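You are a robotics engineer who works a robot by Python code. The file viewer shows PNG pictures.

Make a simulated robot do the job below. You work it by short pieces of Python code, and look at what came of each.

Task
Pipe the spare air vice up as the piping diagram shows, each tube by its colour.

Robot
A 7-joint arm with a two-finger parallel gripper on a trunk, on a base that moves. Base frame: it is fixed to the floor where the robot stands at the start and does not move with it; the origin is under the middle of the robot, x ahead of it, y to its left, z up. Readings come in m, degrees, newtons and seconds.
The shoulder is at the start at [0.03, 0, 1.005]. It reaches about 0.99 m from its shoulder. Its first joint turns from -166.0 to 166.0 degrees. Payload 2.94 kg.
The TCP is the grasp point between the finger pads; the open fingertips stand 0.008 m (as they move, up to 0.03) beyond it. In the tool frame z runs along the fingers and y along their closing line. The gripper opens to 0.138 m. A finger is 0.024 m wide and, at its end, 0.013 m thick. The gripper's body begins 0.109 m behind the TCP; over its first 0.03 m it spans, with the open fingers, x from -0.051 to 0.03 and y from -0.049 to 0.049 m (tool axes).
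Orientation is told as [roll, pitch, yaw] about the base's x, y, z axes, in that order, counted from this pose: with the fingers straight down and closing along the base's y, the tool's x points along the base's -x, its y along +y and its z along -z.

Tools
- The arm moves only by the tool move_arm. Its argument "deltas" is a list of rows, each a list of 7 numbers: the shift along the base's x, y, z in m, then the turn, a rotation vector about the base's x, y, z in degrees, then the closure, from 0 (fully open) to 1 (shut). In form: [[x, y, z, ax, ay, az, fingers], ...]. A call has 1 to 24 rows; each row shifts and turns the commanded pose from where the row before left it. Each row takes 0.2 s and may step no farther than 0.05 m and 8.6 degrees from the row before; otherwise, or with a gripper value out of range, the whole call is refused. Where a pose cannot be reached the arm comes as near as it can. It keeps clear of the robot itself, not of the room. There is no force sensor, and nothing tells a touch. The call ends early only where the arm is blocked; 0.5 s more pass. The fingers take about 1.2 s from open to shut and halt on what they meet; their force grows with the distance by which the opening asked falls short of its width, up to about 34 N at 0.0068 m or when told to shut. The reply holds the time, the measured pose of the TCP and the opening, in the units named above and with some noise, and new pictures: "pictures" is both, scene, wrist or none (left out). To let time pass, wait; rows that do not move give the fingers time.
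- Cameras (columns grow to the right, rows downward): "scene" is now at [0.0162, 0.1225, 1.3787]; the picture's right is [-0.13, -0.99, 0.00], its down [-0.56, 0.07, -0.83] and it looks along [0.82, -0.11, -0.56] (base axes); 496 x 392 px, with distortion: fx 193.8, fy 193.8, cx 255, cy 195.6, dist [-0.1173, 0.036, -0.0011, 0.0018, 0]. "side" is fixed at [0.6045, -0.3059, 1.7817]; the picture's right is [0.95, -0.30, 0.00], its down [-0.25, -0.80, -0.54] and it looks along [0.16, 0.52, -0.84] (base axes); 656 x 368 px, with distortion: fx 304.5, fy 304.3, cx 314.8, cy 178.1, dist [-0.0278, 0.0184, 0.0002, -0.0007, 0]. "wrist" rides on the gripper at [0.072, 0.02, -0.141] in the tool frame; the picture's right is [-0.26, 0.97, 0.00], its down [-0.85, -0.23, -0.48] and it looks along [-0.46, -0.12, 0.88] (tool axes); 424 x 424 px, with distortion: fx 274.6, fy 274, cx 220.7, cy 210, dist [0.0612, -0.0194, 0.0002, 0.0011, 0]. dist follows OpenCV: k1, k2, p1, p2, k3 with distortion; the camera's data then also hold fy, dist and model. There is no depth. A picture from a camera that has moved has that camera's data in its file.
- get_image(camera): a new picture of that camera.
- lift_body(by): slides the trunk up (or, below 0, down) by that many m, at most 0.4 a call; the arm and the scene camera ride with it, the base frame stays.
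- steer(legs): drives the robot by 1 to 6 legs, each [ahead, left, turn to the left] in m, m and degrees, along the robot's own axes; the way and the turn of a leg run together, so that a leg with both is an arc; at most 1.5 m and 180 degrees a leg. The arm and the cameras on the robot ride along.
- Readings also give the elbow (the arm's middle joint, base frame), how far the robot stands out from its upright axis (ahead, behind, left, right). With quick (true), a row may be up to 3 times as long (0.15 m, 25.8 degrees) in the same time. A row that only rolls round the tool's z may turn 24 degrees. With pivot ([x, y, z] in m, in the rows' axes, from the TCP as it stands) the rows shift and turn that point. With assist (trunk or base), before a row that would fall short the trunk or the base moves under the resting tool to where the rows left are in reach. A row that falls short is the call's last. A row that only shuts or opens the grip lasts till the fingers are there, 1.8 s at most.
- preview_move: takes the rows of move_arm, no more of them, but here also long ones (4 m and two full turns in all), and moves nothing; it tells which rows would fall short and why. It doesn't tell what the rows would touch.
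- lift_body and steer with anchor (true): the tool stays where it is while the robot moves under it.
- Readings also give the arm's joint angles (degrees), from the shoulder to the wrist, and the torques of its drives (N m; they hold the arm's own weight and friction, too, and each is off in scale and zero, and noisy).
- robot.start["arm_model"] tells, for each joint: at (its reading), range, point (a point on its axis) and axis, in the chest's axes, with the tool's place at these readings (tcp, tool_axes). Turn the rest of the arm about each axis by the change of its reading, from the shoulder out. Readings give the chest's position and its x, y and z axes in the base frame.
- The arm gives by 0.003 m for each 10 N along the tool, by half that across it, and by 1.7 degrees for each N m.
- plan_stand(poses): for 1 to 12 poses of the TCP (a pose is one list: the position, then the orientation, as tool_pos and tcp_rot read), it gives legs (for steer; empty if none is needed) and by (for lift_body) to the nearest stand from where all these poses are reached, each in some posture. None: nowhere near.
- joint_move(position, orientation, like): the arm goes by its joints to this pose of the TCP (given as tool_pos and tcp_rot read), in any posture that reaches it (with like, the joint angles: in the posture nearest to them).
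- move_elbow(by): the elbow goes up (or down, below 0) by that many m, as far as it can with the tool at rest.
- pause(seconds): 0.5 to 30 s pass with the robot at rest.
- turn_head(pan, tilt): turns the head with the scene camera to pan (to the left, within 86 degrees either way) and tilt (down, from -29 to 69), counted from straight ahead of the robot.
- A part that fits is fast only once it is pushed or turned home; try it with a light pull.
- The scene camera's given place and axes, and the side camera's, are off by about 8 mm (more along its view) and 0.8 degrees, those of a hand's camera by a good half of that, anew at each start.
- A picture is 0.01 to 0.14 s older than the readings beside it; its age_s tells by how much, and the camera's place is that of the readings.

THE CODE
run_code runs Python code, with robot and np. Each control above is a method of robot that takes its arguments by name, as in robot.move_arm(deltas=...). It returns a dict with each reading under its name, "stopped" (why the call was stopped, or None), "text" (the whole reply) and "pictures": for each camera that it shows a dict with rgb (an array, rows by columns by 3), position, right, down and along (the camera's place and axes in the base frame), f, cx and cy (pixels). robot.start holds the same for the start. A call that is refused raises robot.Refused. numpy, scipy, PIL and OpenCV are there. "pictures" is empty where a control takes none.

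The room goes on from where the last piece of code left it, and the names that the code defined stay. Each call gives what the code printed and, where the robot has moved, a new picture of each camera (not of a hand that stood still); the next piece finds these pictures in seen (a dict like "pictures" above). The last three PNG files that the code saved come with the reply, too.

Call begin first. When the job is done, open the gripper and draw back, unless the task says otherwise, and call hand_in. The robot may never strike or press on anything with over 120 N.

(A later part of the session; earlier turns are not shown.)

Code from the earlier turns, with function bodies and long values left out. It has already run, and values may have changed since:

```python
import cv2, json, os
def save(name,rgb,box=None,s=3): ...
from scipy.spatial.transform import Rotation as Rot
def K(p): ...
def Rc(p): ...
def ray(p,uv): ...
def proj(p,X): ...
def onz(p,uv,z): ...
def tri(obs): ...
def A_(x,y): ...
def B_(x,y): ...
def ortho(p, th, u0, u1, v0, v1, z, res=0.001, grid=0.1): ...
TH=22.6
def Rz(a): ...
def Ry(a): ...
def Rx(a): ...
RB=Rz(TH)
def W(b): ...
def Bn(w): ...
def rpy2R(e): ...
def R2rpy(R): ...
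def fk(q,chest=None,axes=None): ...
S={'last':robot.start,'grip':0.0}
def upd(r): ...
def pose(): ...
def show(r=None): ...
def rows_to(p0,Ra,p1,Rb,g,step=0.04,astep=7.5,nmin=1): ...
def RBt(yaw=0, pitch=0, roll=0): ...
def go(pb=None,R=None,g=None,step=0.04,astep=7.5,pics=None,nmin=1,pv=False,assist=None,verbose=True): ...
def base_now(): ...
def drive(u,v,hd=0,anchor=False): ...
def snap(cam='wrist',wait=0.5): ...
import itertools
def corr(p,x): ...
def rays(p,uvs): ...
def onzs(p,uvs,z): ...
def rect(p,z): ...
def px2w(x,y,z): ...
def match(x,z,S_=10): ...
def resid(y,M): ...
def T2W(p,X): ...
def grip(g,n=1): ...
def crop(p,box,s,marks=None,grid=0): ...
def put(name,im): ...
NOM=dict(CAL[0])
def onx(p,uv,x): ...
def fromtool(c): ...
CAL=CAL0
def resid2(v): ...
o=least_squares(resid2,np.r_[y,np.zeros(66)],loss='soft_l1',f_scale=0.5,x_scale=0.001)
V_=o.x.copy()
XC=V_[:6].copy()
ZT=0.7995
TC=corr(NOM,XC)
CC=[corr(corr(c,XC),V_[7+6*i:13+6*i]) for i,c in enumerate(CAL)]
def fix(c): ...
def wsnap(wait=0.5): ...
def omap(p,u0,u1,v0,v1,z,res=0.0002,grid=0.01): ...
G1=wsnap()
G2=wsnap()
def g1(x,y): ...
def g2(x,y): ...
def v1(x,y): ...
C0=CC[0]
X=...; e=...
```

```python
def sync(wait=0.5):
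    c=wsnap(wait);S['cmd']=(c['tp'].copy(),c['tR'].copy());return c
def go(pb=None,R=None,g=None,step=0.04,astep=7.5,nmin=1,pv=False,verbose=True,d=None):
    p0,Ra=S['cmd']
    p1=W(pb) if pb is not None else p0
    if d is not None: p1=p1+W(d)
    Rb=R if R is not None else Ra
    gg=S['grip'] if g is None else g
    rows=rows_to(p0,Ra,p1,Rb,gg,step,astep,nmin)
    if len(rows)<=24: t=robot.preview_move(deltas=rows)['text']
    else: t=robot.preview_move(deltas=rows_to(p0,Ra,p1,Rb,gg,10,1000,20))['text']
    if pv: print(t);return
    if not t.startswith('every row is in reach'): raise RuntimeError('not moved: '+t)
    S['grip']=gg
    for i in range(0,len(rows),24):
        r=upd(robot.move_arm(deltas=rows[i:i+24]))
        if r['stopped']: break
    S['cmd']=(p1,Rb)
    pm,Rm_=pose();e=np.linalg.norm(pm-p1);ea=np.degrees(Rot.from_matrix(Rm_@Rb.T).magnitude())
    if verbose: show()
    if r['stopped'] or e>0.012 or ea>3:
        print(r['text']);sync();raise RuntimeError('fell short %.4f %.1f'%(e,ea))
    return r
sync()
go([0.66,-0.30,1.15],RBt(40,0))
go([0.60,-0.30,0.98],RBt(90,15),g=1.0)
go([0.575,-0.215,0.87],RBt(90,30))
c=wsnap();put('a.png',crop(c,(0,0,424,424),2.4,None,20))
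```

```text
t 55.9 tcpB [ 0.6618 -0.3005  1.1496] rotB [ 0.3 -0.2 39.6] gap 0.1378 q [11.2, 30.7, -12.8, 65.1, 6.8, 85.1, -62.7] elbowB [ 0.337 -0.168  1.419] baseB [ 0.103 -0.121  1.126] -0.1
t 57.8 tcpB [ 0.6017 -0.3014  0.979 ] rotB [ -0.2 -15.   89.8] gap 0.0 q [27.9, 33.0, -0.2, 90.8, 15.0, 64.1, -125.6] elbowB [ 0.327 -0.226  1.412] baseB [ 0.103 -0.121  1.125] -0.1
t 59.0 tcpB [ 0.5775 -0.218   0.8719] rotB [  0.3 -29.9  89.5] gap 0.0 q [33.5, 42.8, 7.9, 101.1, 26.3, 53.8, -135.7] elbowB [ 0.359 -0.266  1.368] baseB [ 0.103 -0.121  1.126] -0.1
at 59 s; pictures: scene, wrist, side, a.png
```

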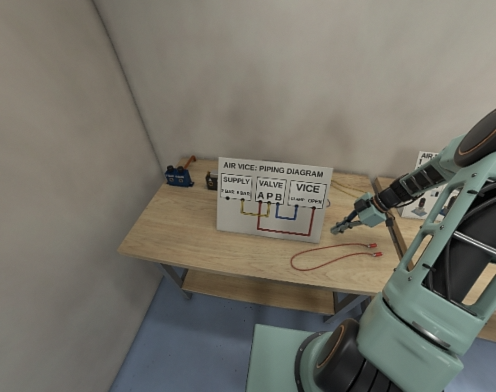

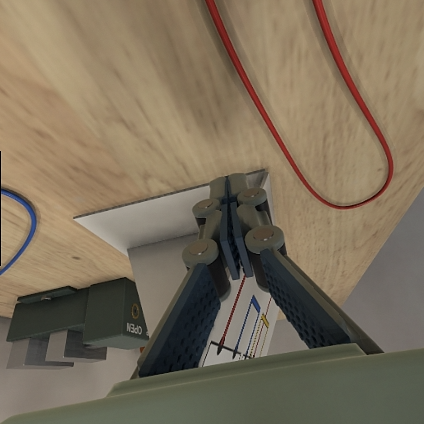

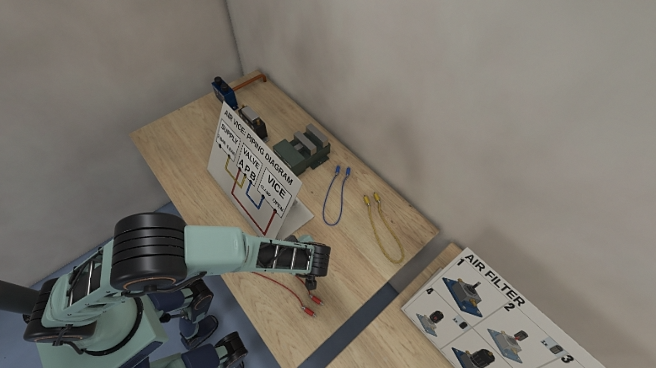

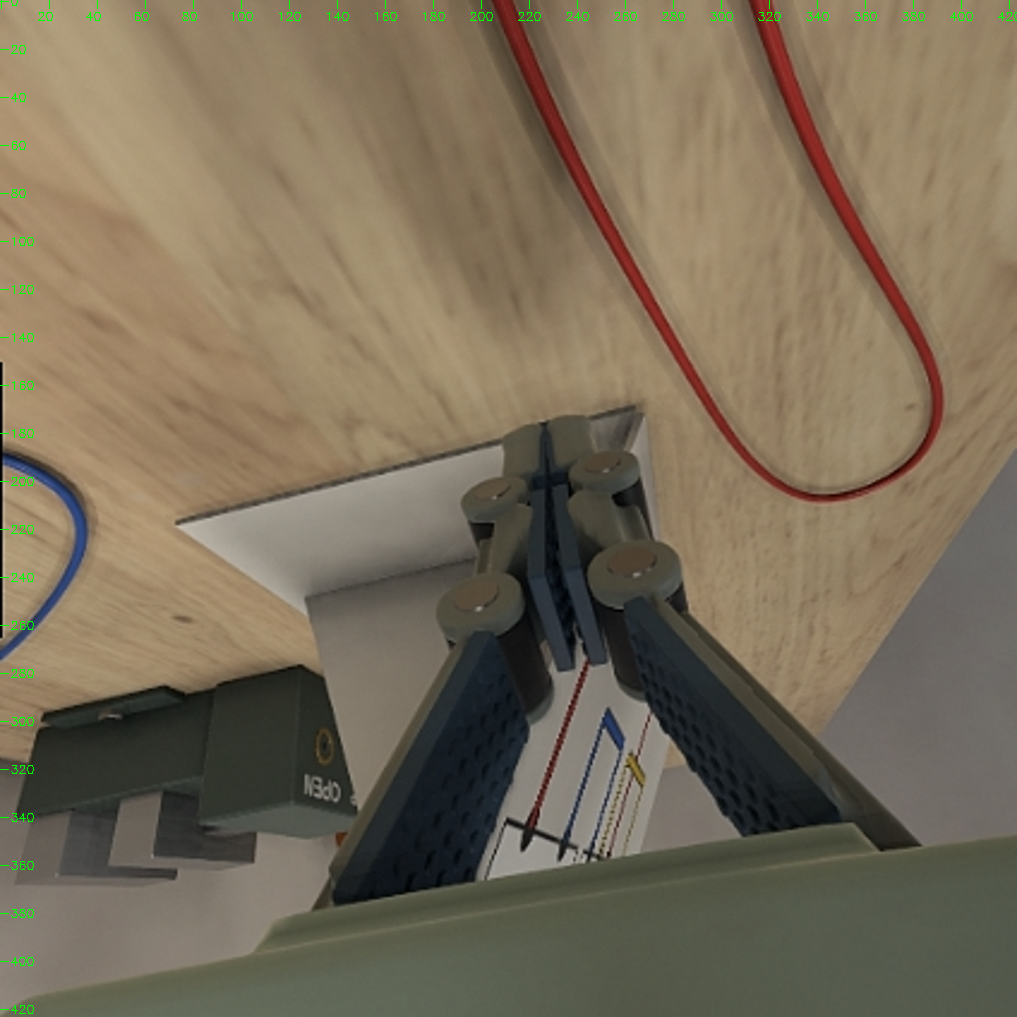

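```python
def jac(r,off=(0,0,0.022)):
    q=np.array(r['joint angles']);ch=np.array(r['chest position']);ax=r['chest axes']
    def f(q):
        t,R,_=fk(q,ch,ax);return t+R@np.array(off)
    return np.array([(f(q+np.eye(7)[i]*0.01)-f(q))/np.radians(0.01) for i in range(7)]).T
def tq(n=3):
    T=[]
    for _ in range(n): T.append(upd(robot.pause(seconds=0.5))['joint torques'])
    return np.mean(T,0)
SIG=np.array([.3,.4,.3,.3,.12,.12,.1])
def force(t,t0):
    J=jac(S['last']);F=np.linalg.lstsq(J.T/SIG[:,None],(t-t0)/SIG,rcond=None)[0];return Bn(F)
def track(p0,p1,uv,h=10,s=14):
    a=cv2.cvtColor(p0['rgb'],7).astype('f4');b=cv2.cvtColor(p1['rgb'],7).astype('f4');x,y_=int(uv[0]),int(uv[1])
    c=cv2.matchTemplate(b[y_-h-s:y_+h+s+1,x-h-s:x+h+s+1],a[y_-h:y_+h+1,x-h:x+h+1],cv2.TM_CCOEFF_NORMED)
    _,mx,_,(i,j)=cv2.minMaxLoc(c)
    if i in(0,2*s) or j in(0,2*s): return np.array([i-s,j-s],float)
    return np.array([i-s+(c[j,i-1]-c[j,i+1])/(2*(c[j,i-1]-2*mx+c[j,i+1])),j-s+(c[j-1,i]-c[j+1,i])/(2*(c[j-1,i]-2*mx+c[j+1,i]))])
go([0.577,-0.190,0.87],step=0.01);go(d=[0,0.002,0],verbose=False);go(d=[0,0.002,0],verbose=False)
t0=tq();cA=wsnap();PU=[cA]
k1=proj(cA,W([0.544,-0.157,ZT]))[0];k2=proj(cA,W([0.778,0.009,ZT+.005]))[0];k3=proj(cA,W([0.737,-0.158,ZT]))[0]
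for i in range(9):
    go(d=[0,0.001,0],verbose=False);t=tq();c=wsnap();PU.append(c);F=force(t,t0)
    m=[Bn(onz(c,k+track(cA,c,k),ZT)-onz(cA,k,ZT))[:2]*1000 for k in (k1,k3,k2)]
    print(Bn(S['cmd'][0])[1].round(4),Bn(c['tp']),F.round(1),np.round(m,1).ravel())
    if abs(F[1])>8: break
```

```text
t 60.5 tcpB [ 0.5762 -0.1913  0.8705] rotB [  0.2 -29.7  89.5] gap 0.0 q [31.8, 41.7, 9.0, 103.5, 27.1, 51.5, -134.2] elbowB [ 0.354 -0.255  1.371] baseB [ 0.103 -0.121  1.125] -0.1
-0.185 [ 0.5775 -0.1874  0.8704] [ 0.  -0.1  0. ] [-1.1  0.7 -0.7  0.7  0.2  1.3]
-0.184 [ 0.5783 -0.186   0.87  ] [ 0.1  0.  -0.1] [-0.9  1.1  0.1  0.5 -0.1  0.5]
-0.183 [ 0.5792 -0.1857  0.8704] [ 0.  0. -0.] [0.1 0.4 1.1 0.2 1.7 1.2]
-0.182 [ 0.5782 -0.184   0.8696] [ 0.   0.  -0.2] [-0.7  0.  -1.1  0.1 -0.3 -0.5]
-0.181 [ 0.5779 -0.1834  0.8692] [ 0.1  0.  -0.1] [-0.5 -0.1 -1.2 -0.6 -0.5 -0.6]
-0.18 [ 0.5783 -0.1821  0.87  ] [0.1 0.9 0.3] [-0.2  0.9  0.5  0.3  0.6 -0.8]
-0.179 [ 0.5774 -0.1814  0.8696] [-0.1  1.2 -0.5] [-1.   1.2 -0.4  0.7 -0.8 -0.6]
-0.178 [ 0.5782 -0.1811  0.8707] [ 0.6  1.1 -0.7] [-0.7  2.2  0.3  1.7  0.9  0.4]
-0.177 [ 0.5781 -0.1791  0.8694] [ 0.   1.  -0.3] [-1.1  3.9 -0.3  3.1 -0.7  1.1]
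at 86 s; pictures: scene, wrist, side
```

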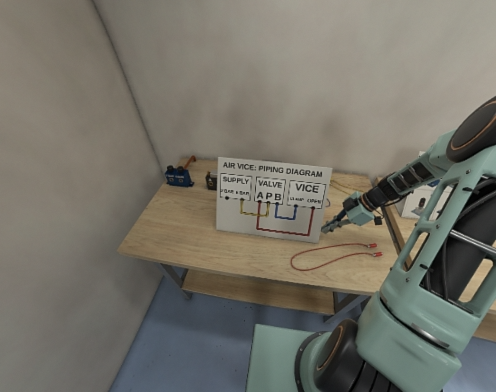

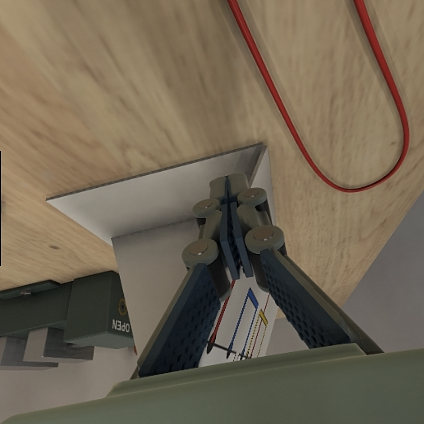

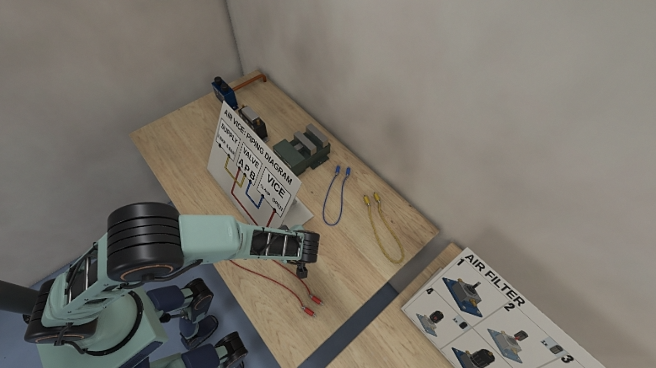

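```python
go(d=[0,-0.04,0.01],step=0.015)
sync()
sl=np.radians(30.5);s_=np.array([np.sin(sl),0,np.cos(sl)]);n_=np.array([-np.cos(sl),0,np.sin(sl)])
a=np.radians(35)
zt=np.cos(a)*np.array([0,1,0])-np.sin(a)*s_;yt=n_;xt=np.cross(yt,zt)
RBOARD=RB@np.array([xt,yt,zt]).T
print(xt,yt,zt)
edge=np.array([0.5465,-0.154,0.80])+0.14*s_
go(edge-0.10*zt,RBOARD,g=0.68);B1=wsnap()
go(edge-0.06*zt+0.012*n_);B2=wsnap()
go(edge-0.06*zt);B3=wsnap()
line=[W(np.array([0.5465,-0.154,0.80])+k*s_) for k in np.arange(0,0.31,0.02)]
put('a.png',np.hstack([crop(c,(100,0,360,380),2.4,[(proj(c,line),(255,0,0))],20) for c in (B1,B2,B3)]))
```

```text
t 87.2 tcpB [ 0.5773 -0.2184  0.8807] rotB [  0.2 -29.8  89.5] gap 0.0 q [33.0, 41.7, 7.2, 100.9, 26.5, 55.1, -135.4] elbowB [ 0.355 -0.26   1.37 ] baseB [ 0.103 -0.121  1.125] -0.1
[-0.4158 -0.5736 -0.7058] [-0.8616  0.      0.5075] [-0.2911  0.8192 -0.4942]
t 89.3 tcpB [ 0.6442 -0.2362  0.9697] rotB [ 46. -45.  54.] gap 0.0445 q [32.6, 71.3, 8.5, 42.1, 32.0, 112.9, -100.6] elbowB [ 0.426 -0.308  1.208] baseB [ 0.103 -0.121  1.125] -0.1
t 90.6 tcpB [ 0.6242 -0.2044  0.956 ] rotB [ 45.8 -45.1  54.1] gap 0.0445 q [32.3, 64.4, 8.7, 58.8, 31.4, 103.8, -105.2] elbowB [ 0.419 -0.298  1.25 ] baseB [ 0.103 -0.121  1.125] -0.1
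t 91.7 tcpB [ 0.6341 -0.2033  0.9517] rotB [ 45.9 -44.9  54.1] gap 0.0445 q [31.6, 66.7, 8.9, 54.9, 31.6, 104.8, -103.9] elbowB [ 0.425 -0.297  1.236] baseB [ 0.103 -0.121  1.125] -0.1
at 92 s; pictures: scene, wrist, side, a.png
```

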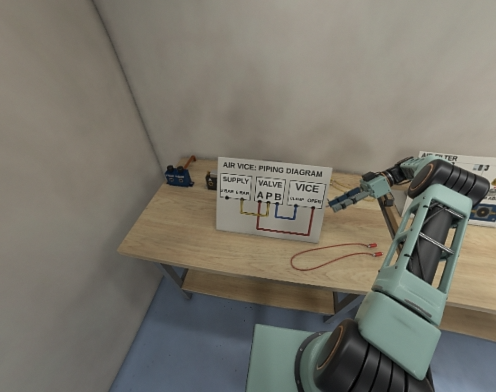

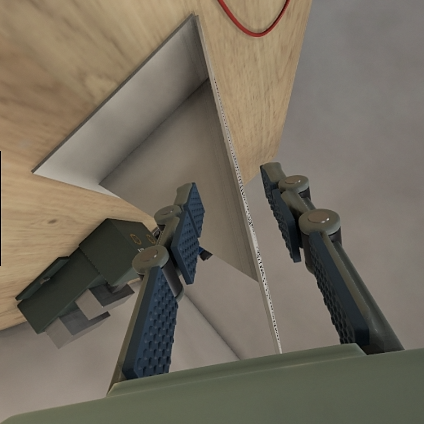

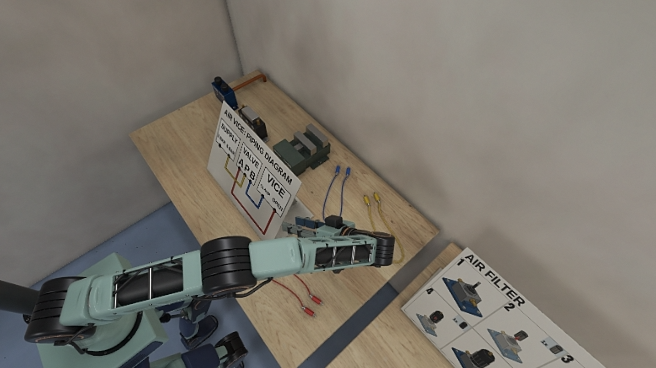

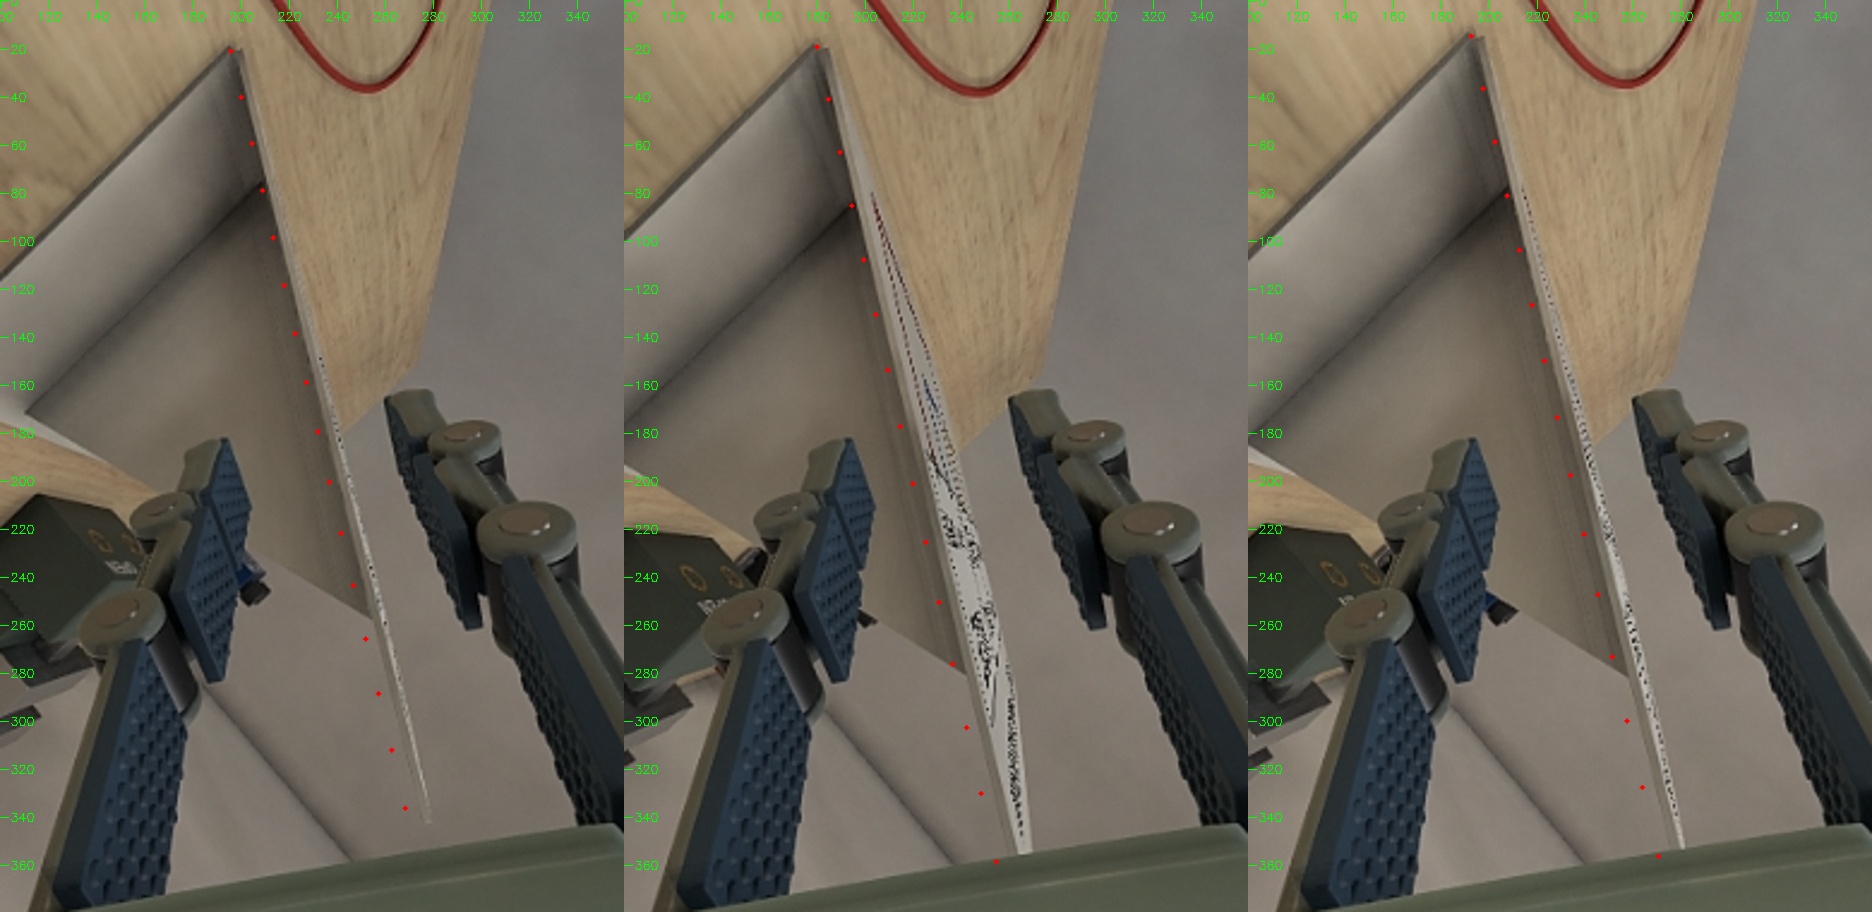

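```python
def boardR(sl=29.6,a=35):
    sl=np.radians(sl);s_=np.array([np.sin(sl),0,np.cos(sl)]);n_=np.array([-np.cos(sl),0,np.sin(sl)]);a=np.radians(a)
    zt=np.cos(a)*np.array([0,1,0])-np.sin(a)*s_;return RB@np.array([np.cross(n_,zt),n_,zt]).T
def settle(pb,R,n=1):
    # closed-loop trim of the commanded pose
    for _ in range(n):
        c=sync();go(pb,R,verbose=False)
    return wsnap()
RBOARD=boardR()
gp=edge+0.004*n_+0.004*zt
c=settle(gp-0.05*zt,RBOARD)
go(gp,step=0.015);c=wsnap();t0=tq()
print(Bn(c['tp']),gp)
put('a.png',crop(c,(100,0,360,380),2.4,None,20))
```

```text
t 94.9 tcpB [ 0.6141 -0.1512  0.9217] rotB [ 44.9 -45.7  54.4] gap 0.0445 q [29.4, 62.0, 8.6, 70.7, 33.6, 93.5, -109.1] elbowB [ 0.425 -0.277  1.265] baseB [ 0.103 -0.121  1.125] -0.1
[ 0.6143 -0.1513  0.9217] [ 0.6129 -0.1507  0.9207]
at 97 s; pictures: scene, wrist, side, a.png
```

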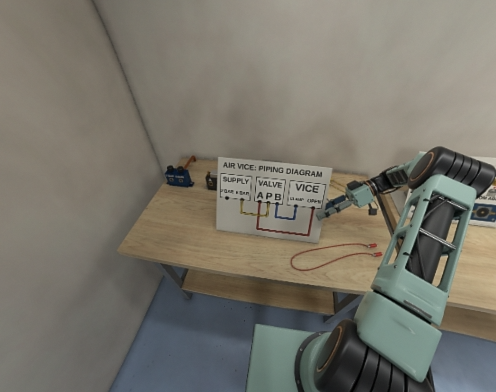

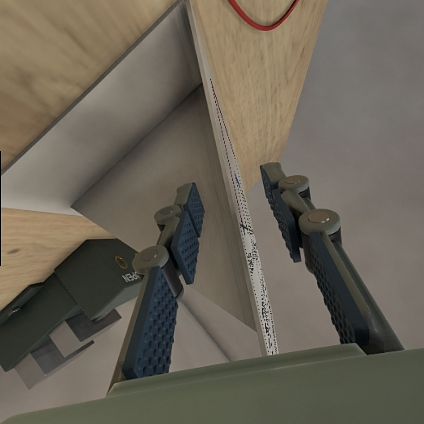

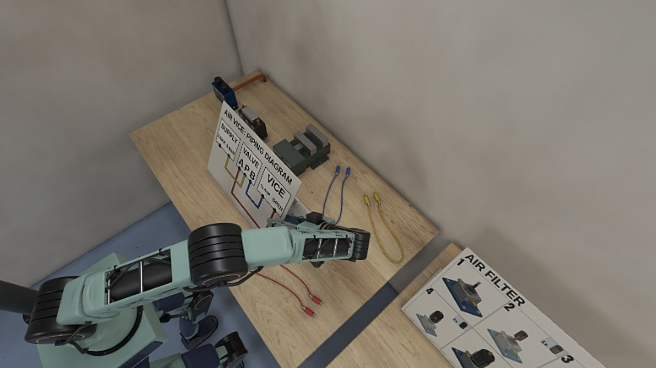

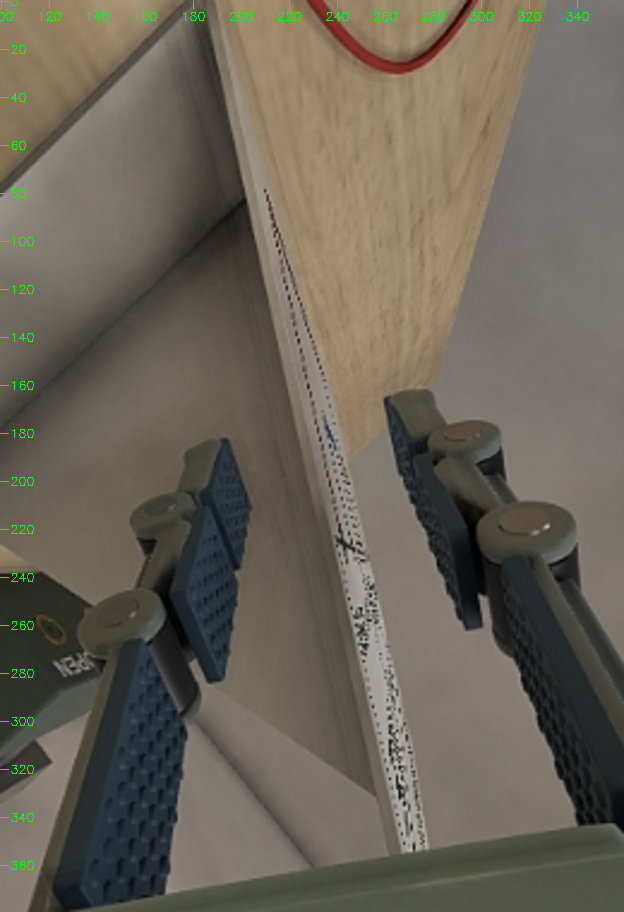

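```python
go(d=-0.001*n_*-1,verbose=False)
grip(0.88);grip(0.95);grip(1.0);t=tq();print('gap',S['last']['finger_gap'],force(t,t0))
BG0=(S['cmd'][0].copy(),S['cmd'][1].copy())
go(d=[0,0.05,0.001],step=0.008);t=tq();print('gap',S['last']['finger_gap'],force(t,t0))
```

```text
gap 0.0032 [0.0432 0.2297 1.182 ]
t 102.9 tcpB [ 0.6119 -0.0997  0.922 ] rotB [ 44.9 -45.4  54.4] gap 0.0032 q [26.5, 59.3, 10.5, 76.9, 35.4, 87.9, -107.8] elbowB [ 0.426 -0.261  1.28 ] baseB [ 0.103 -0.121  1.125] -0.1
gap 0.0032 [-0.1232  0.8248 -0.395 ]
at 104 s; pictures: scene, wrist, side
```

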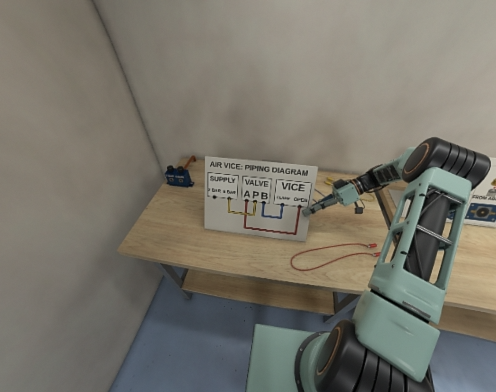

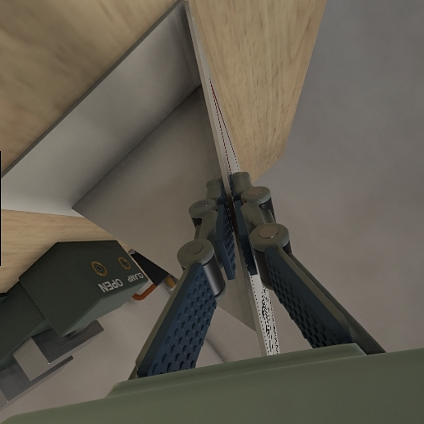

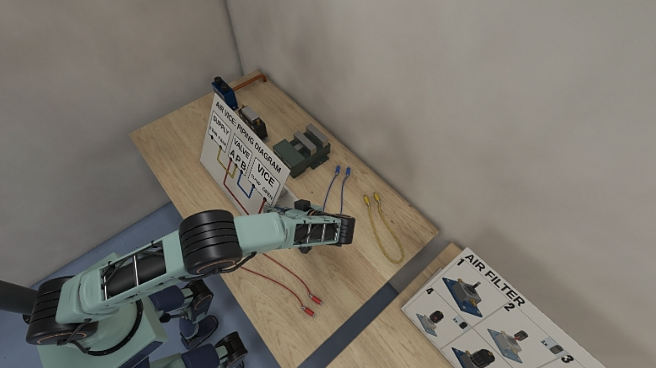

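```python
go(d=[-0.01,0.12,0],step=0.012)
go(d=[-0.128,0,0],step=0.012);t=tq();print('gap',S['last']['finger_gap'])
go(d=[0,0,-0.001],verbose=False)
BG1=(S['cmd'][0].copy(),S['cmd'][1].copy())
print(Bn(BG1[0]-BG0[0]))
grip(0.9);grip(0.68)
zt=Bn(RBOARD[:,2]);go(d=-0.07*zt,step=0.02)
```

```text
t 106.9 tcpB [0.6033 0.0189 0.9214] rotB [ 44.9 -45.4  54.4] gap 0.0027 q [18.4, 55.0, 14.2, 87.6, 41.5, 76.0, -105.6] elbowB [ 0.431 -0.211  1.305] baseB [ 0.103 -0.121  1.125] -0.1
t 109.5 tcpB [0.4743 0.0164 0.9207] rotB [ 45.3 -45.6  53.7] gap 0.0031 q [24.6, 43.6, 15.1, 115.9, 44.3, 66.1, -119.4] elbowB [ 0.383 -0.223  1.365] baseB [ 0.103 -0.121  1.125] -0.1
gap 0.0031
[-0.138  0.17   0.   ]
t 114.5 tcpB [ 0.4955 -0.0407  0.957 ] rotB [ 44.5 -45.6  54.8] gap 0.0438 q [28.2, 41.1, 12.7, 109.7, 38.9, 75.4, -116.3] elbowB [ 0.365 -0.237  1.371] baseB [ 0.103 -0.121  1.125] -0.1
at 114 s; pictures: scene, wrist, side
```

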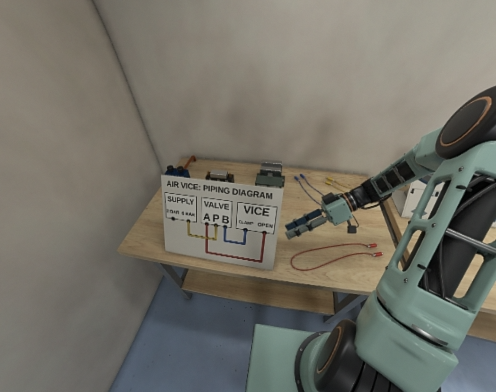

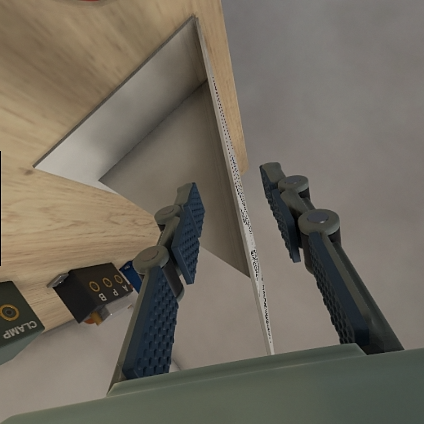

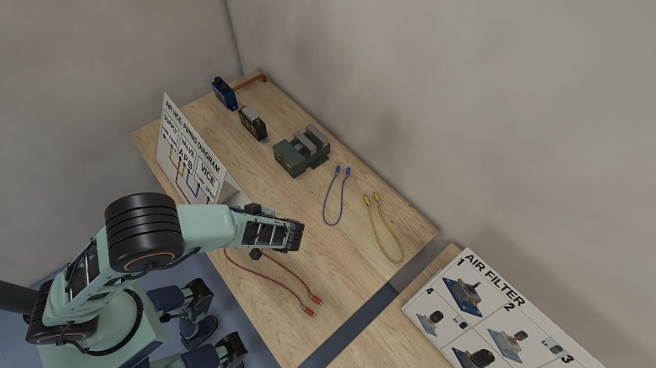

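```python
from scipy.spatial import ConvexHull
BOARD=[-0.138,0.174]
def boxpts(x,y,z,n=4): return np.array(list(itertools.product(np.linspace(*x,n),np.linspace(*y,n),np.linspace(*z,n))))
def handpts(gap=0.03):
    h=gap/2;tip=0.03 if gap<0.09 else 0.015
    L=[]
    for s in(-1,1):
        L+= [boxpts((-.012,.012),(s*h,s*(h+.013)),(0,tip),3),boxpts((-.015,.015),(s*h,s*(h+.026)),(-.045,0),3)]
        for k in np.linspace(0,1,4):
            yy=(1-k)*(h+.026)+k*.049;L.append(boxpts((-.015,.015),(s*(yy-.02),s*yy),(-.045-.064*k,)*2,2))
    L+=[boxpts((-.051,.03),(-.05,.05),(-.18,-.109),5),boxpts((.03,.105),(-.015,.045),(-.19,-.13),4),boxpts((-.05,.05),(-.05,.05),(-.32,-.18),5)]
    return np.vstack(L)
def obstacles():
    du,dv=BOARD
    b=np.array([[u+du,v+dv,z] for v in(-.158,.264) for u,z in[(.542,.8),(.69,1.066),(.70,1.066),(.737,.8)]])
    O={'board':b,'vice':boxpts((.778,.99),(.009,.13),(.8,.888),2),'valve':boxpts((.778,.83),(.24,.40),(.8,.905),2),'supply':boxpts((.778,.83),(.48,.62),(.8,.905),2),
       'wall':boxpts((1.045,1.2),(-2,2),(0,2),2),'lwall':boxpts((-1,2),(.845,1),(0,2),2),'card2':boxpts((.73,.94),(-1.0,-.55),(.8,1.07),2),'table':boxpts((.38,1.04),(-2,.65),(.75,.7995),2)}
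    return {k:ConvexHull(v).equations for k,v in O.items()}
def clear(pb,R,gap=0.03,p0=None,Ra=None,n=1,thr=0.05):
    OB=obstacles();out={k:9 for k in OB};H=handpts(gap)
    for k in np.linspace(1,0,n):
        if p0 is None: p,Rr=W(pb),R
        else: p=p0+k*(W(pb)-p0);Rr=Rot.from_rotvec(k*Rot.from_matrix(R@Ra.T).as_rotvec()).as_matrix()@Ra
        X=(p+H@Rr.T)@RB
        for nme,E in OB.items(): out[nme]=min(out[nme],(X@E[:,:3].T+E[:,3]).max(1).min())
    return {k:round(float(v),3) for k,v in out.items() if v<thr}
def sgo(pb,R=None,margin=0.012,**kw):
    p0,Ra=S['cmd'];R=Ra if R is None else R
    gap=max(0.138*(1-kw.get('g',S['grip'])),0.138*(1-S['grip']),0.013)
    c=clear(pb,R,gap,p0,Ra,15)
    bad={k:v for k,v in c.items() if v<(margin if k!='table' else -0.001)}
    if bad: raise RuntimeError('clearance %s'%c)
    if c and kw.get('verbose',True): print('clear',c)
    return go(pb,R,**kw)
sgo([0.56,-0.14,1.0],RBt(60,0))
sgo([0.66,-0.16,0.98],RBt(20,0))
drive(0.13,-0.03);sync()
PV=[]
for pb,ang in [([0.70,-0.07,0.92],(40,22)),([0.72,0.0,0.93],(15,8)),([0.72,0.07,0.93],(0,0)),([0.735,0.13,0.93],(-35,12))]:
    sgo(pb,RBt(*ang),g=0.3);PV.append(wsnap())
put('a.png',np.hstack([c['rgb'] for c in PV]))
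```

```text
clear {'board': 0.023}
t 117.3 tcpB [ 0.5609 -0.1394  0.9999] rotB [-0.1 -0.1 60.1] gap 0.0438 q [2.0, 16.2, -0.7, 111.9, 0.4, 51.8, -63.2] elbowB [ 0.264 -0.126  1.464] baseB [ 0.103 -0.121  1.125] -0.1
t 119.0 tcpB [ 0.659  -0.1617  0.9788] rotB [-0.3 -0.2 19.8] gap 0.0438 q [-1.6, 31.8, -8.2, 91.4, 5.0, 56.8, -28.2] elbowB [ 0.351 -0.115  1.412] baseB [ 0.103 -0.121  1.125] -0.1
t 120.7 tcpB [ 0.6869 -0.0681  0.9809] rotB [-0.3 -0.5 20.1] gap 0.0438 q [-1.6, 31.7, -8.2, 91.6, 5.0, 56.6, -28.2] elbowB [ 0.375 -0.026  1.411] baseB [ 0.129 -0.028  1.124] 0.1
t 123.0 tcpB [ 0.7    -0.0719  0.9201] rotB [  0.1 -22.   39.8] gap 0.0965 q [22.4, 32.4, 11.7, 106.6, 22.8, 30.1, -71.7] elbowB [ 0.363 -0.107  1.413] baseB [ 0.129 -0.027  1.124] 0.1
clear {'board': 0.021}
t 124.8 tcpB [ 0.7209 -0.0009  0.9319] rotB [-0.3 -7.8 15. ] gap 0.0965 q [-9.5, 35.8, -10.1, 94.3, 10.9, 43.1, -20.9] elbowB [0.393 0.004 1.396] baseB [ 0.129 -0.027  1.124] 0.1
clear {'board': 0.025, 'vice': 0.036}
t 126.3 tcpB [0.7204 0.0696 0.931 ] rotB [-0.3  0.2 -0. ] gap 0.0965 q [-19.3, 42.3, -14.3, 82.9, 11.2, 56.5, 2.3] elbowB [0.412 0.049 1.371] baseB [ 0.129 -0.027  1.124] 0.1
clear {'board': 0.046, 'vice': 0.027, 'valve': 0.041}
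t 128.2 tcpB [0.7356 0.1289 0.9311] rotB [ -0.2 -12.1 -35.1] gap 0.0965 q [-37.9, 43.8, -27.5, 85.3, 11.9, 47.6, 46.1] elbowB [0.38  0.128 1.363] baseB [ 0.129 -0.027  1.124] 0.1
at 129 s; pictures: scene, wrist, side, a.png
```

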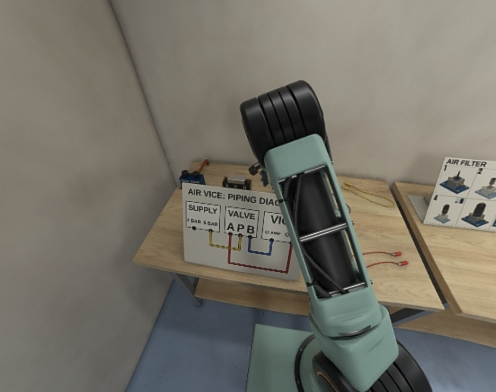

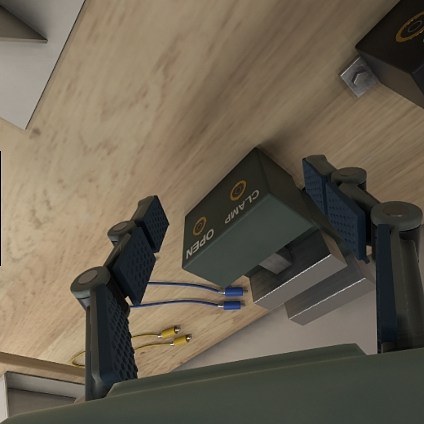

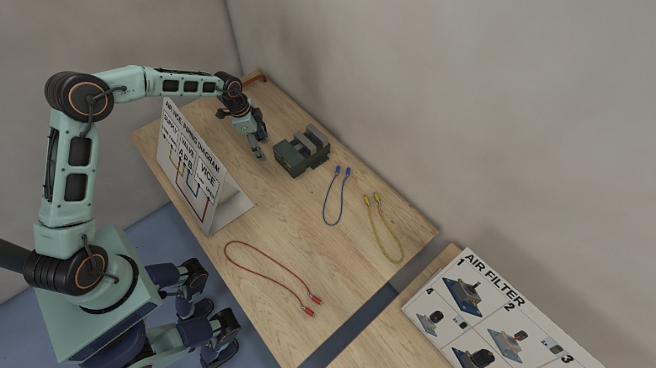

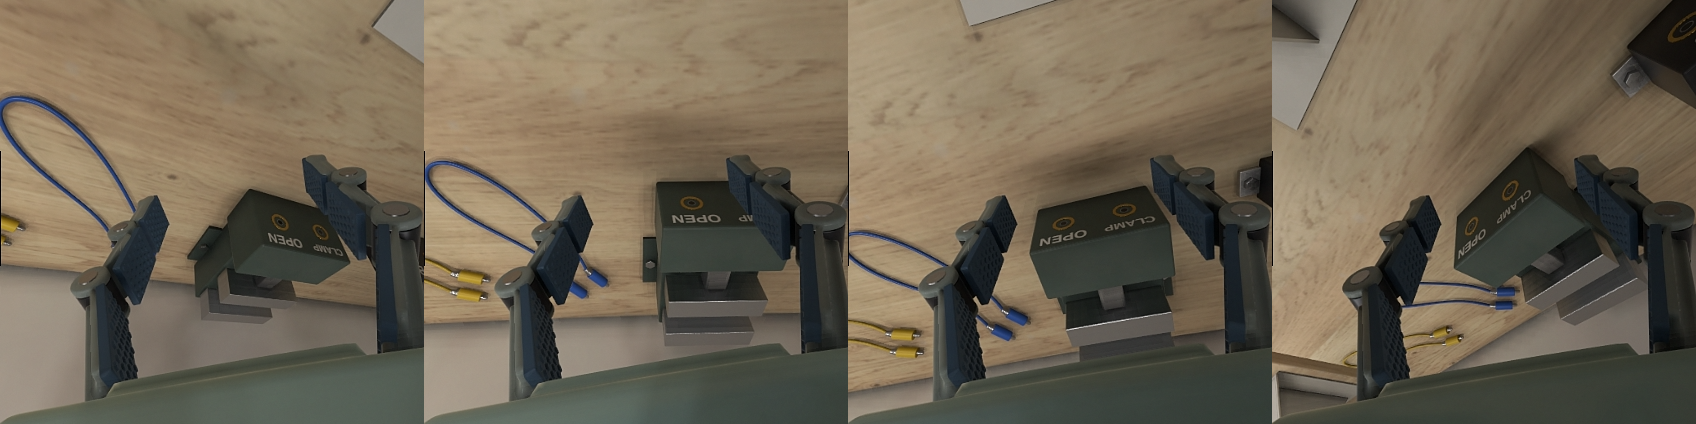

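```python
def sample(p,X):
    sh=X.shape[:2];cc=(X.reshape(-1,3)-np.array(p['position']))@Rc(p)
    x=cc[:,0]/cc[:,2];y=cc[:,1]/cc[:,2];r2=x*x+y*y;k1,k2,p1,p2,k3=p['dist'];f=1+k1*r2+k2*r2*r2
    mx=(x*f+2*p1*x*y+p2*(r2+2*x*x))*p['f']+p['cx'];my=(y*f+p1*(r2+2*y*y)+2*p2*x*y)*p['fy']+p['cy']
    return cv2.remap(p['rgb'],mx.reshape(sh).astype('f4'),my.reshape(sh).astype('f4'),cv2.INTER_CUBIC)
def face(p,u,v0,v1,z0,z1,res=0.0002,grid=0.01):
    V,Z=np.meshgrid(np.arange(v1,v0,-res),np.arange(z1,z0,-res))
    im=sample(p,np.stack([np.full_like(V,u),V,Z],-1)@RB.T)
    if grid:
        for z in np.arange(np.ceil(z0/grid)*grid,z1,grid):
            yy=int(round((z1-z)/res));cv2.putText(im,'%.2f'%z,(2,yy+4),0,.4,(0,255,0),1)
            for v in np.arange(np.ceil(v0/grid)*grid,v1,grid): cv2.circle(im,(int(round((v1-v)/res)),yy),1,(0,255,255),-1)
        for v in np.arange(np.ceil(v0/grid)*grid,v1,grid): cv2.putText(im,'%.2f'%v,(int(round((v1-v)/res))-16,12),0,.4,(0,255,0),1)
    return im
def ring(p,X,rad=0.0085,res=0.0002,h=0.018):
    # find the brass ring near bench point X on the plane u=X[0]; returns centre on this plane, radius, score
    im=face(p,X[0],X[1]-h,X[1]+h,X[2]-h,X[2]+h,res,0).astype('f4')
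    g=np.clip(im[...,0]-im[...,2]-10,0,45);g[im[...,0]>165]=0
    best=None
    for r_ in np.atleast_1d(rad):
        n=int(0.0125/res);yy,xx=np.mgrid[-n:n+1,-n:n+1]*res;rr=np.hypot(xx,yy)
        T=np.exp(-((rr-r_)/0.0016)**2).astype('f4')
        c=cv2.matchTemplate(g,T,cv2.TM_CCOEFF_NORMED);_,mx,_,(i,j)=cv2.minMaxLoc(c)
        if best is None or mx>best[2]: best=(np.array([X[0],X[1]+h-(i+n)*res,X[2]+h-(j+n)*res]),r_,mx)
    return best
put('a.png',np.vstack([np.hstack([face(PV[i+j],0.778,0.0,0.14,0.795,0.895) for i in (0,1)]) for j in (0,2)]))
PORT={}
for nme,X0 in [('OPEN',[0.778,0.04,0.845]),('CLAMP',[0.778,0.10,0.845])]:
    obs=[]
    for c in PV:
        X,r_,s=ring(c,X0,np.arange(0.006,0.011,0.0005));print(nme,X,r_,s)
        if s>0.6: obs.append((c,proj(c,W(X))[0]))
    X,e=tri(obs);PORT[nme]=Bn(X);print('==',Bn(X),e)
```

```text
OPEN [0.778  0.0422 0.8452] 0.009500000000000003 0.913642406463623
OPEN [0.778  0.042  0.8446] 0.009500000000000003 0.9311444759368896
OPEN [0.778  0.0416 0.8448] 0.009500000000000003 0.9084993004798889
OPEN [0.778  0.0408 0.845 ] 0.009500000000000003 0.8536248207092285
== [0.7774 0.0417 0.8458] [0.0001, 0.0002, 0.0001, 0.0002]
CLAMP [0.778  0.1022 0.8454] 0.009500000000000003 0.8830114603042603
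CLAMP [0.778  0.1056 0.8506] 0.006 0.0
CLAMP [0.778  0.102  0.8454] 0.009500000000000003 0.9185834527015686
CLAMP [0.778  0.1014 0.8456] 0.009500000000000003 0.898342490196228
== [0.7777 0.1018 0.8459] [0.0002, 0.0002, 0.0002]
at 129 s; pictures: a.png
```

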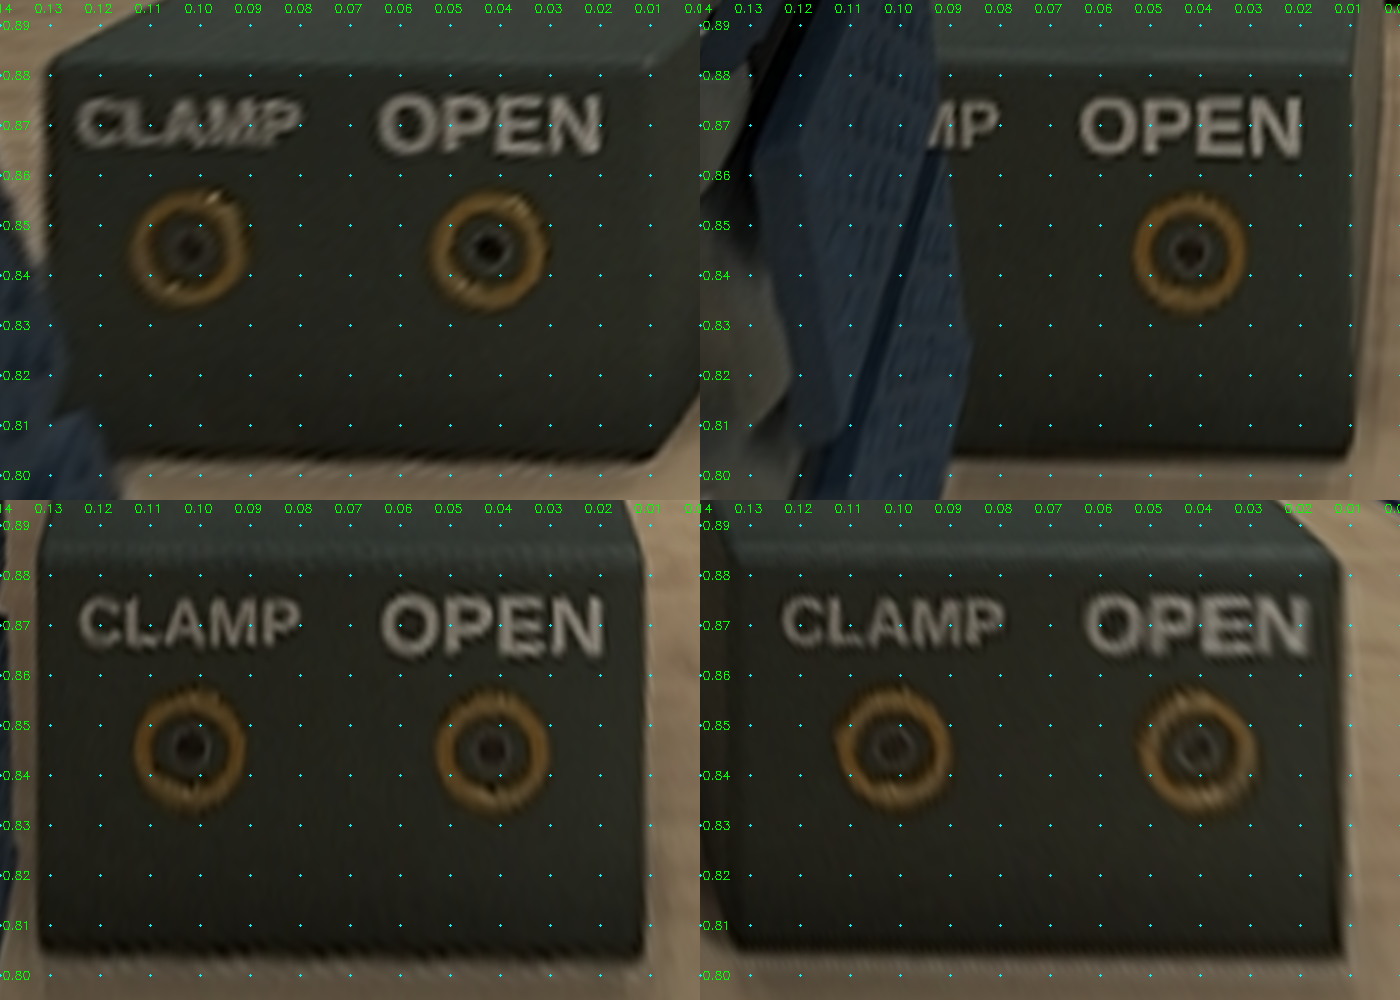

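```python
sgo([0.72,0.05,0.98],RBt(0,0),g=0.82)
sgo([0.70,-0.15,0.95],RBt(0,0))
c=settle([0.68,-0.17,0.84],RBt(0,0))
go(d=[0,0,-0.004],verbose=False);go(d=[0,0,-0.002],verbose=False);t0=tq(2)
for i in range(12):
    go(d=[0,0,-0.0007],verbose=False);t=tq(1);F=force(t,t0);c=wsnap()
    print(Bn(S['cmd'][0])[2].round(4),Bn(c['tp']),F.round(1),c['gap'])
    if abs(F[2])>3: break
go(d=[0,0,0.03],step=0.01)
```

```text
clear {'board': 0.049, 'vice': 0.031, 'valve': 0.041}
t 130.1 tcpB [0.7195 0.0491 0.9822] rotB [0.  0.  0.1] gap 0.0251 q [-18.9, 38.0, -16.9, 81.8, 11.8, 61.8, -0.4] elbowB [0.394 0.042 1.388] baseB [ 0.129 -0.027  1.124] 0.1
clear {'board': 0.045}
t 131.7 tcpB [ 0.7    -0.151   0.9506] rotB [-0.  -0.1  0. ] gap 0.0251 q [1.4, 38.6, -16.9, 86.4, 12.8, 56.7, -21.9] elbowB [ 0.407 -0.042  1.385] baseB [ 0.129 -0.027  1.124] 0.1
0.8333 [ 0.6799 -0.1703  0.8338] [-0.   0.  -0.1] 0.0251
0.8326 [ 0.6795 -0.1708  0.8339] [-0.1  0.  -0.1] 0.0251
0.8319 [ 0.6793 -0.1693  0.8335] [-0.   0.1  0.1] 0.0251
0.8312 [ 0.6808 -0.1703  0.8319] [-0.1  0.1  0.4] 0.0251
0.8305 [ 0.6812 -0.1716  0.8321] [-0.   0.1  0.3] 0.0251
0.8298 [ 0.6812 -0.1716  0.832 ] [-0.1 -0.  -0.3] 0.0251
0.8291 [ 0.6803 -0.1717  0.8298] [-0.1  0.1  0.2] 0.0251
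0.8284 [ 0.681  -0.1717  0.8292] [ 0.2  0.  -1.4] 0.0251
0.8277 [ 0.6809 -0.1717  0.8292] [ 0.2  0.2 -2.4] 0.0251
0.827 [ 0.6809 -0.1717  0.8292] [ 0.3 -0.  -4.9] 0.0251
t 151.2 tcpB [ 0.68   -0.1707  0.8573] rotB [0.  0.2 0.1] gap 0.0251 q [5.1, 45.2, -14.3, 91.9, 14.3, 45.0, -25.6] elbowB [ 0.438 -0.057  1.357] baseB [ 0.129 -0.027  1.124] 0.1
at 151 s; pictures: scene, wrist, side
```

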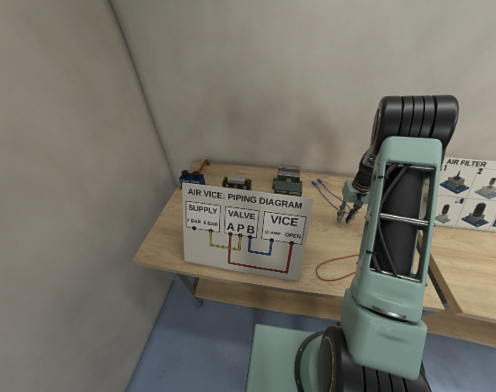

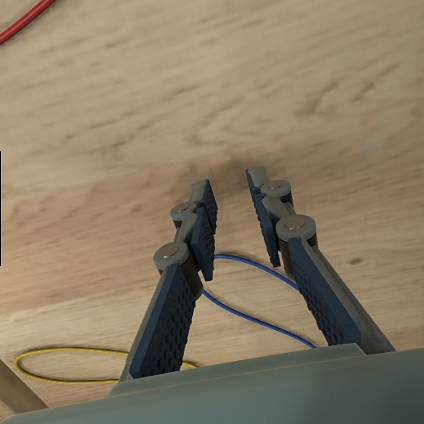

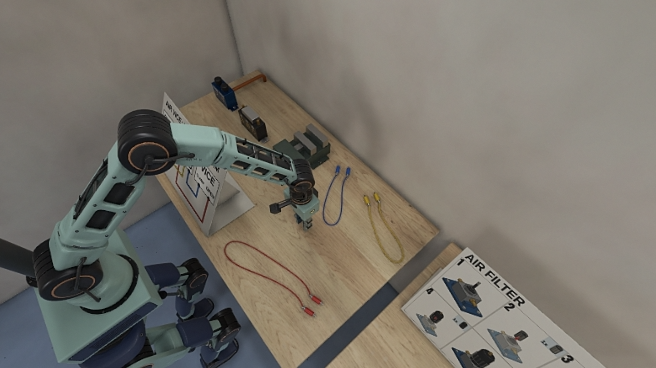

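```python
from scipy.optimize import minimize
RS,LS,LN=0.0065,0.028,0.007
def colmask(rgb,col):
    f=rgb.astype('f4')+1;r,g,b=f[...,0],f[...,1],f[...,2]
    if col=='blue': s=((b-r)/(b+r)-0.15)/0.25*np.clip((b-45)/20,0,1)
    if col=='red': s=((r-g)/(r+g)-0.18)/0.25
    if col=='yellow': s=((g-b)/(g+b)-0.28)/0.25
    return np.clip(s,0,1)
def cyl(c,d,r,a0,a1,n=24):
    d=d/np.linalg.norm(d);e1=np.cross(d,[0.01,0.02,1]);e1/=np.linalg.norm(e1);e2=np.cross(d,e1);t=np.linspace(0,2*np.pi,n,endpoint=False)
    o=r*(np.outer(np.cos(t),e1)+np.outer(np.sin(t),e2));return np.vstack([c+a0*d+o,c+a1*d+o])
def hull2(p,X): return cv2.convexHull(proj(p,X).astype('f4'))[:,0]
def plugmarks(p,c,d):
    return [(hull2(p,cyl(c,d,RS,-LS/2,LS/2)),(0,255,0),'c'),(hull2(p,cyl(c,d,0.0027,LS/2,LS/2+LN)),(255,0,255),'c'),(hull2(p,cyl(c,d,0.004,-LS/2-0.01,-LS/2-0.003)),(0,255,255),'c')]
def hd(a,el=0): return W([np.cos(np.radians(a))*np.cos(np.radians(el)),np.sin(np.radians(a))*np.cos(np.radians(el)),np.sin(np.radians(el))])
def fitplug(views,col,u,v,a,z=None,free=False):
    z=ZT+RS if z is None else z;D=[]
    for p in views:
        m=colmask(p['rgb'],col);k=proj(p,W([u,v,z]))[0];x0,y0=int(k[0])-40,int(k[1])-40
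        big=np.zeros((424+160,424+160),'f4');big[80:-80,80:-80]=m;D.append((p,big[y0+80:y0+160,x0+80:x0+160],x0,y0))
    def cost(x):
        s=0
        for p,m,x0,y0 in D:
            zz,el=(z+x[3]/1000,x[4]) if free else (z,0)
            h=hull2(p,cyl(W([u+x[0]/1000,v+x[1]/1000,zz]),hd(a+x[2]*2,el),RS,-LS/2,LS/2))-[x0,y0]
            im=np.zeros((480,480),'u1');cv2.fillConvexPoly(im,np.round(((h+.5)*6-.5)*16).astype('i4'),255,8,4)
            s+=((cv2.resize(im,(80,80),interpolation=cv2.INTER_AREA)/255.)*(1-2*m)).sum()
        return s
    n=5 if free else 3;best=None
    for st in ([0,0,0],[4,0,0],[-4,0,0],[0,4,0],[0,-4,0]):
        x0_=np.r_[st,np.zeros(n-3)]
        o=minimize(cost,x0_,method='Nelder-Mead',options=dict(initial_simplex=np.vstack([x0_,x0_+3*np.eye(n)]),xatol=0.03,fatol=0.05))
        if best is None or o.fun<best.fun: best=o
    x=best.x;return (u+x[0]/1000,v+x[1]/1000,a+x[2]*2)+((z+x[3]/1000,x[4]) if free else ())
def around(p,X,h=45,s=5,marks=None):
    k=proj(p,X)[0];x,y_=int(k[0]),int(k[1]);return crop(p,(x-h,y_-h,x+h,y_+h),s,marks,10)
def findplugs(p,col,u0,u1,v0,v1):
    im=ortho(p,TH,u0,u1,v0,v1,ZT+RS,0.0005,0);m=(colmask(im,col)>0.5).astype('u1')
    m=cv2.morphologyEx(m,cv2.MORPH_OPEN,cv2.getStructuringElement(cv2.MORPH_ELLIPSE,(19,19)))
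    n,lab,st,ce=cv2.connectedComponentsWithStats(m);out=[]
    for i in range(1,n):
        yy,xx=np.nonzero(lab==i);uu=u1-yy*.0005;vv=v1-xx*.0005;w_,e=np.linalg.eigh(np.cov(uu,vv))
        out.append((round(uu.mean(),4),round(vv.mean(),4),round(np.degrees(np.arctan2(e[1,1],e[0,1]))%180,1),st[i,4]//4))
    return out
sgo([0.72,-0.16,0.93],RBt(15,10),g=0.5)
drive(0.15,-0.14);sync()
sgo([0.88,-0.11,0.90],RBt(28,18));c=wsnap()
print(findplugs(c,'blue',0.85,1.02,-0.2,-0.02))
put('a.png',omap(c,0.85,1.02,-0.2,0.02,ZT+RS,0.00025))
```

```text
clear {'table': 0.027}
t 152.3 tcpB [ 0.7191 -0.1591  0.931 ] rotB [ 0.3 -9.9 15.2] gap 0.0693 q [8.7, 37.2, -9.6, 92.1, 16.1, 43.9, -42.2] elbowB [ 0.397 -0.07   1.393] baseB [ 0.129 -0.027  1.124] 0.1
t 154.1 tcpB [ 0.7402 -0.272   0.93  ] rotB [-0.1 -9.8 15.1] gap 0.0693 q [8.5, 37.2, -9.8, 92.3, 16.0, 43.5, -41.9] elbowB [ 0.417 -0.183  1.391] baseB [ 0.15  -0.143  1.126] 0.0
t 156.2 tcpB [ 0.8808 -0.1092  0.9001] rotB [  0.3 -18.   27.9] gap 0.0693 q [-0.8, 53.9, -2.8, 67.1, 15.9, 44.4, -38.6] elbowB [ 0.487 -0.14   1.31 ] baseB [ 0.15  -0.143  1.126] 0.0
[(np.float64(0.9604), np.float64(-0.0977), np.float64(36.2), np.int32(349)), (np.float64(0.9355), np.float64(-0.0655), np.float64(37.0), np.int32(343))]
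at 157 s; pictures: scene, wrist, side, a.png
```

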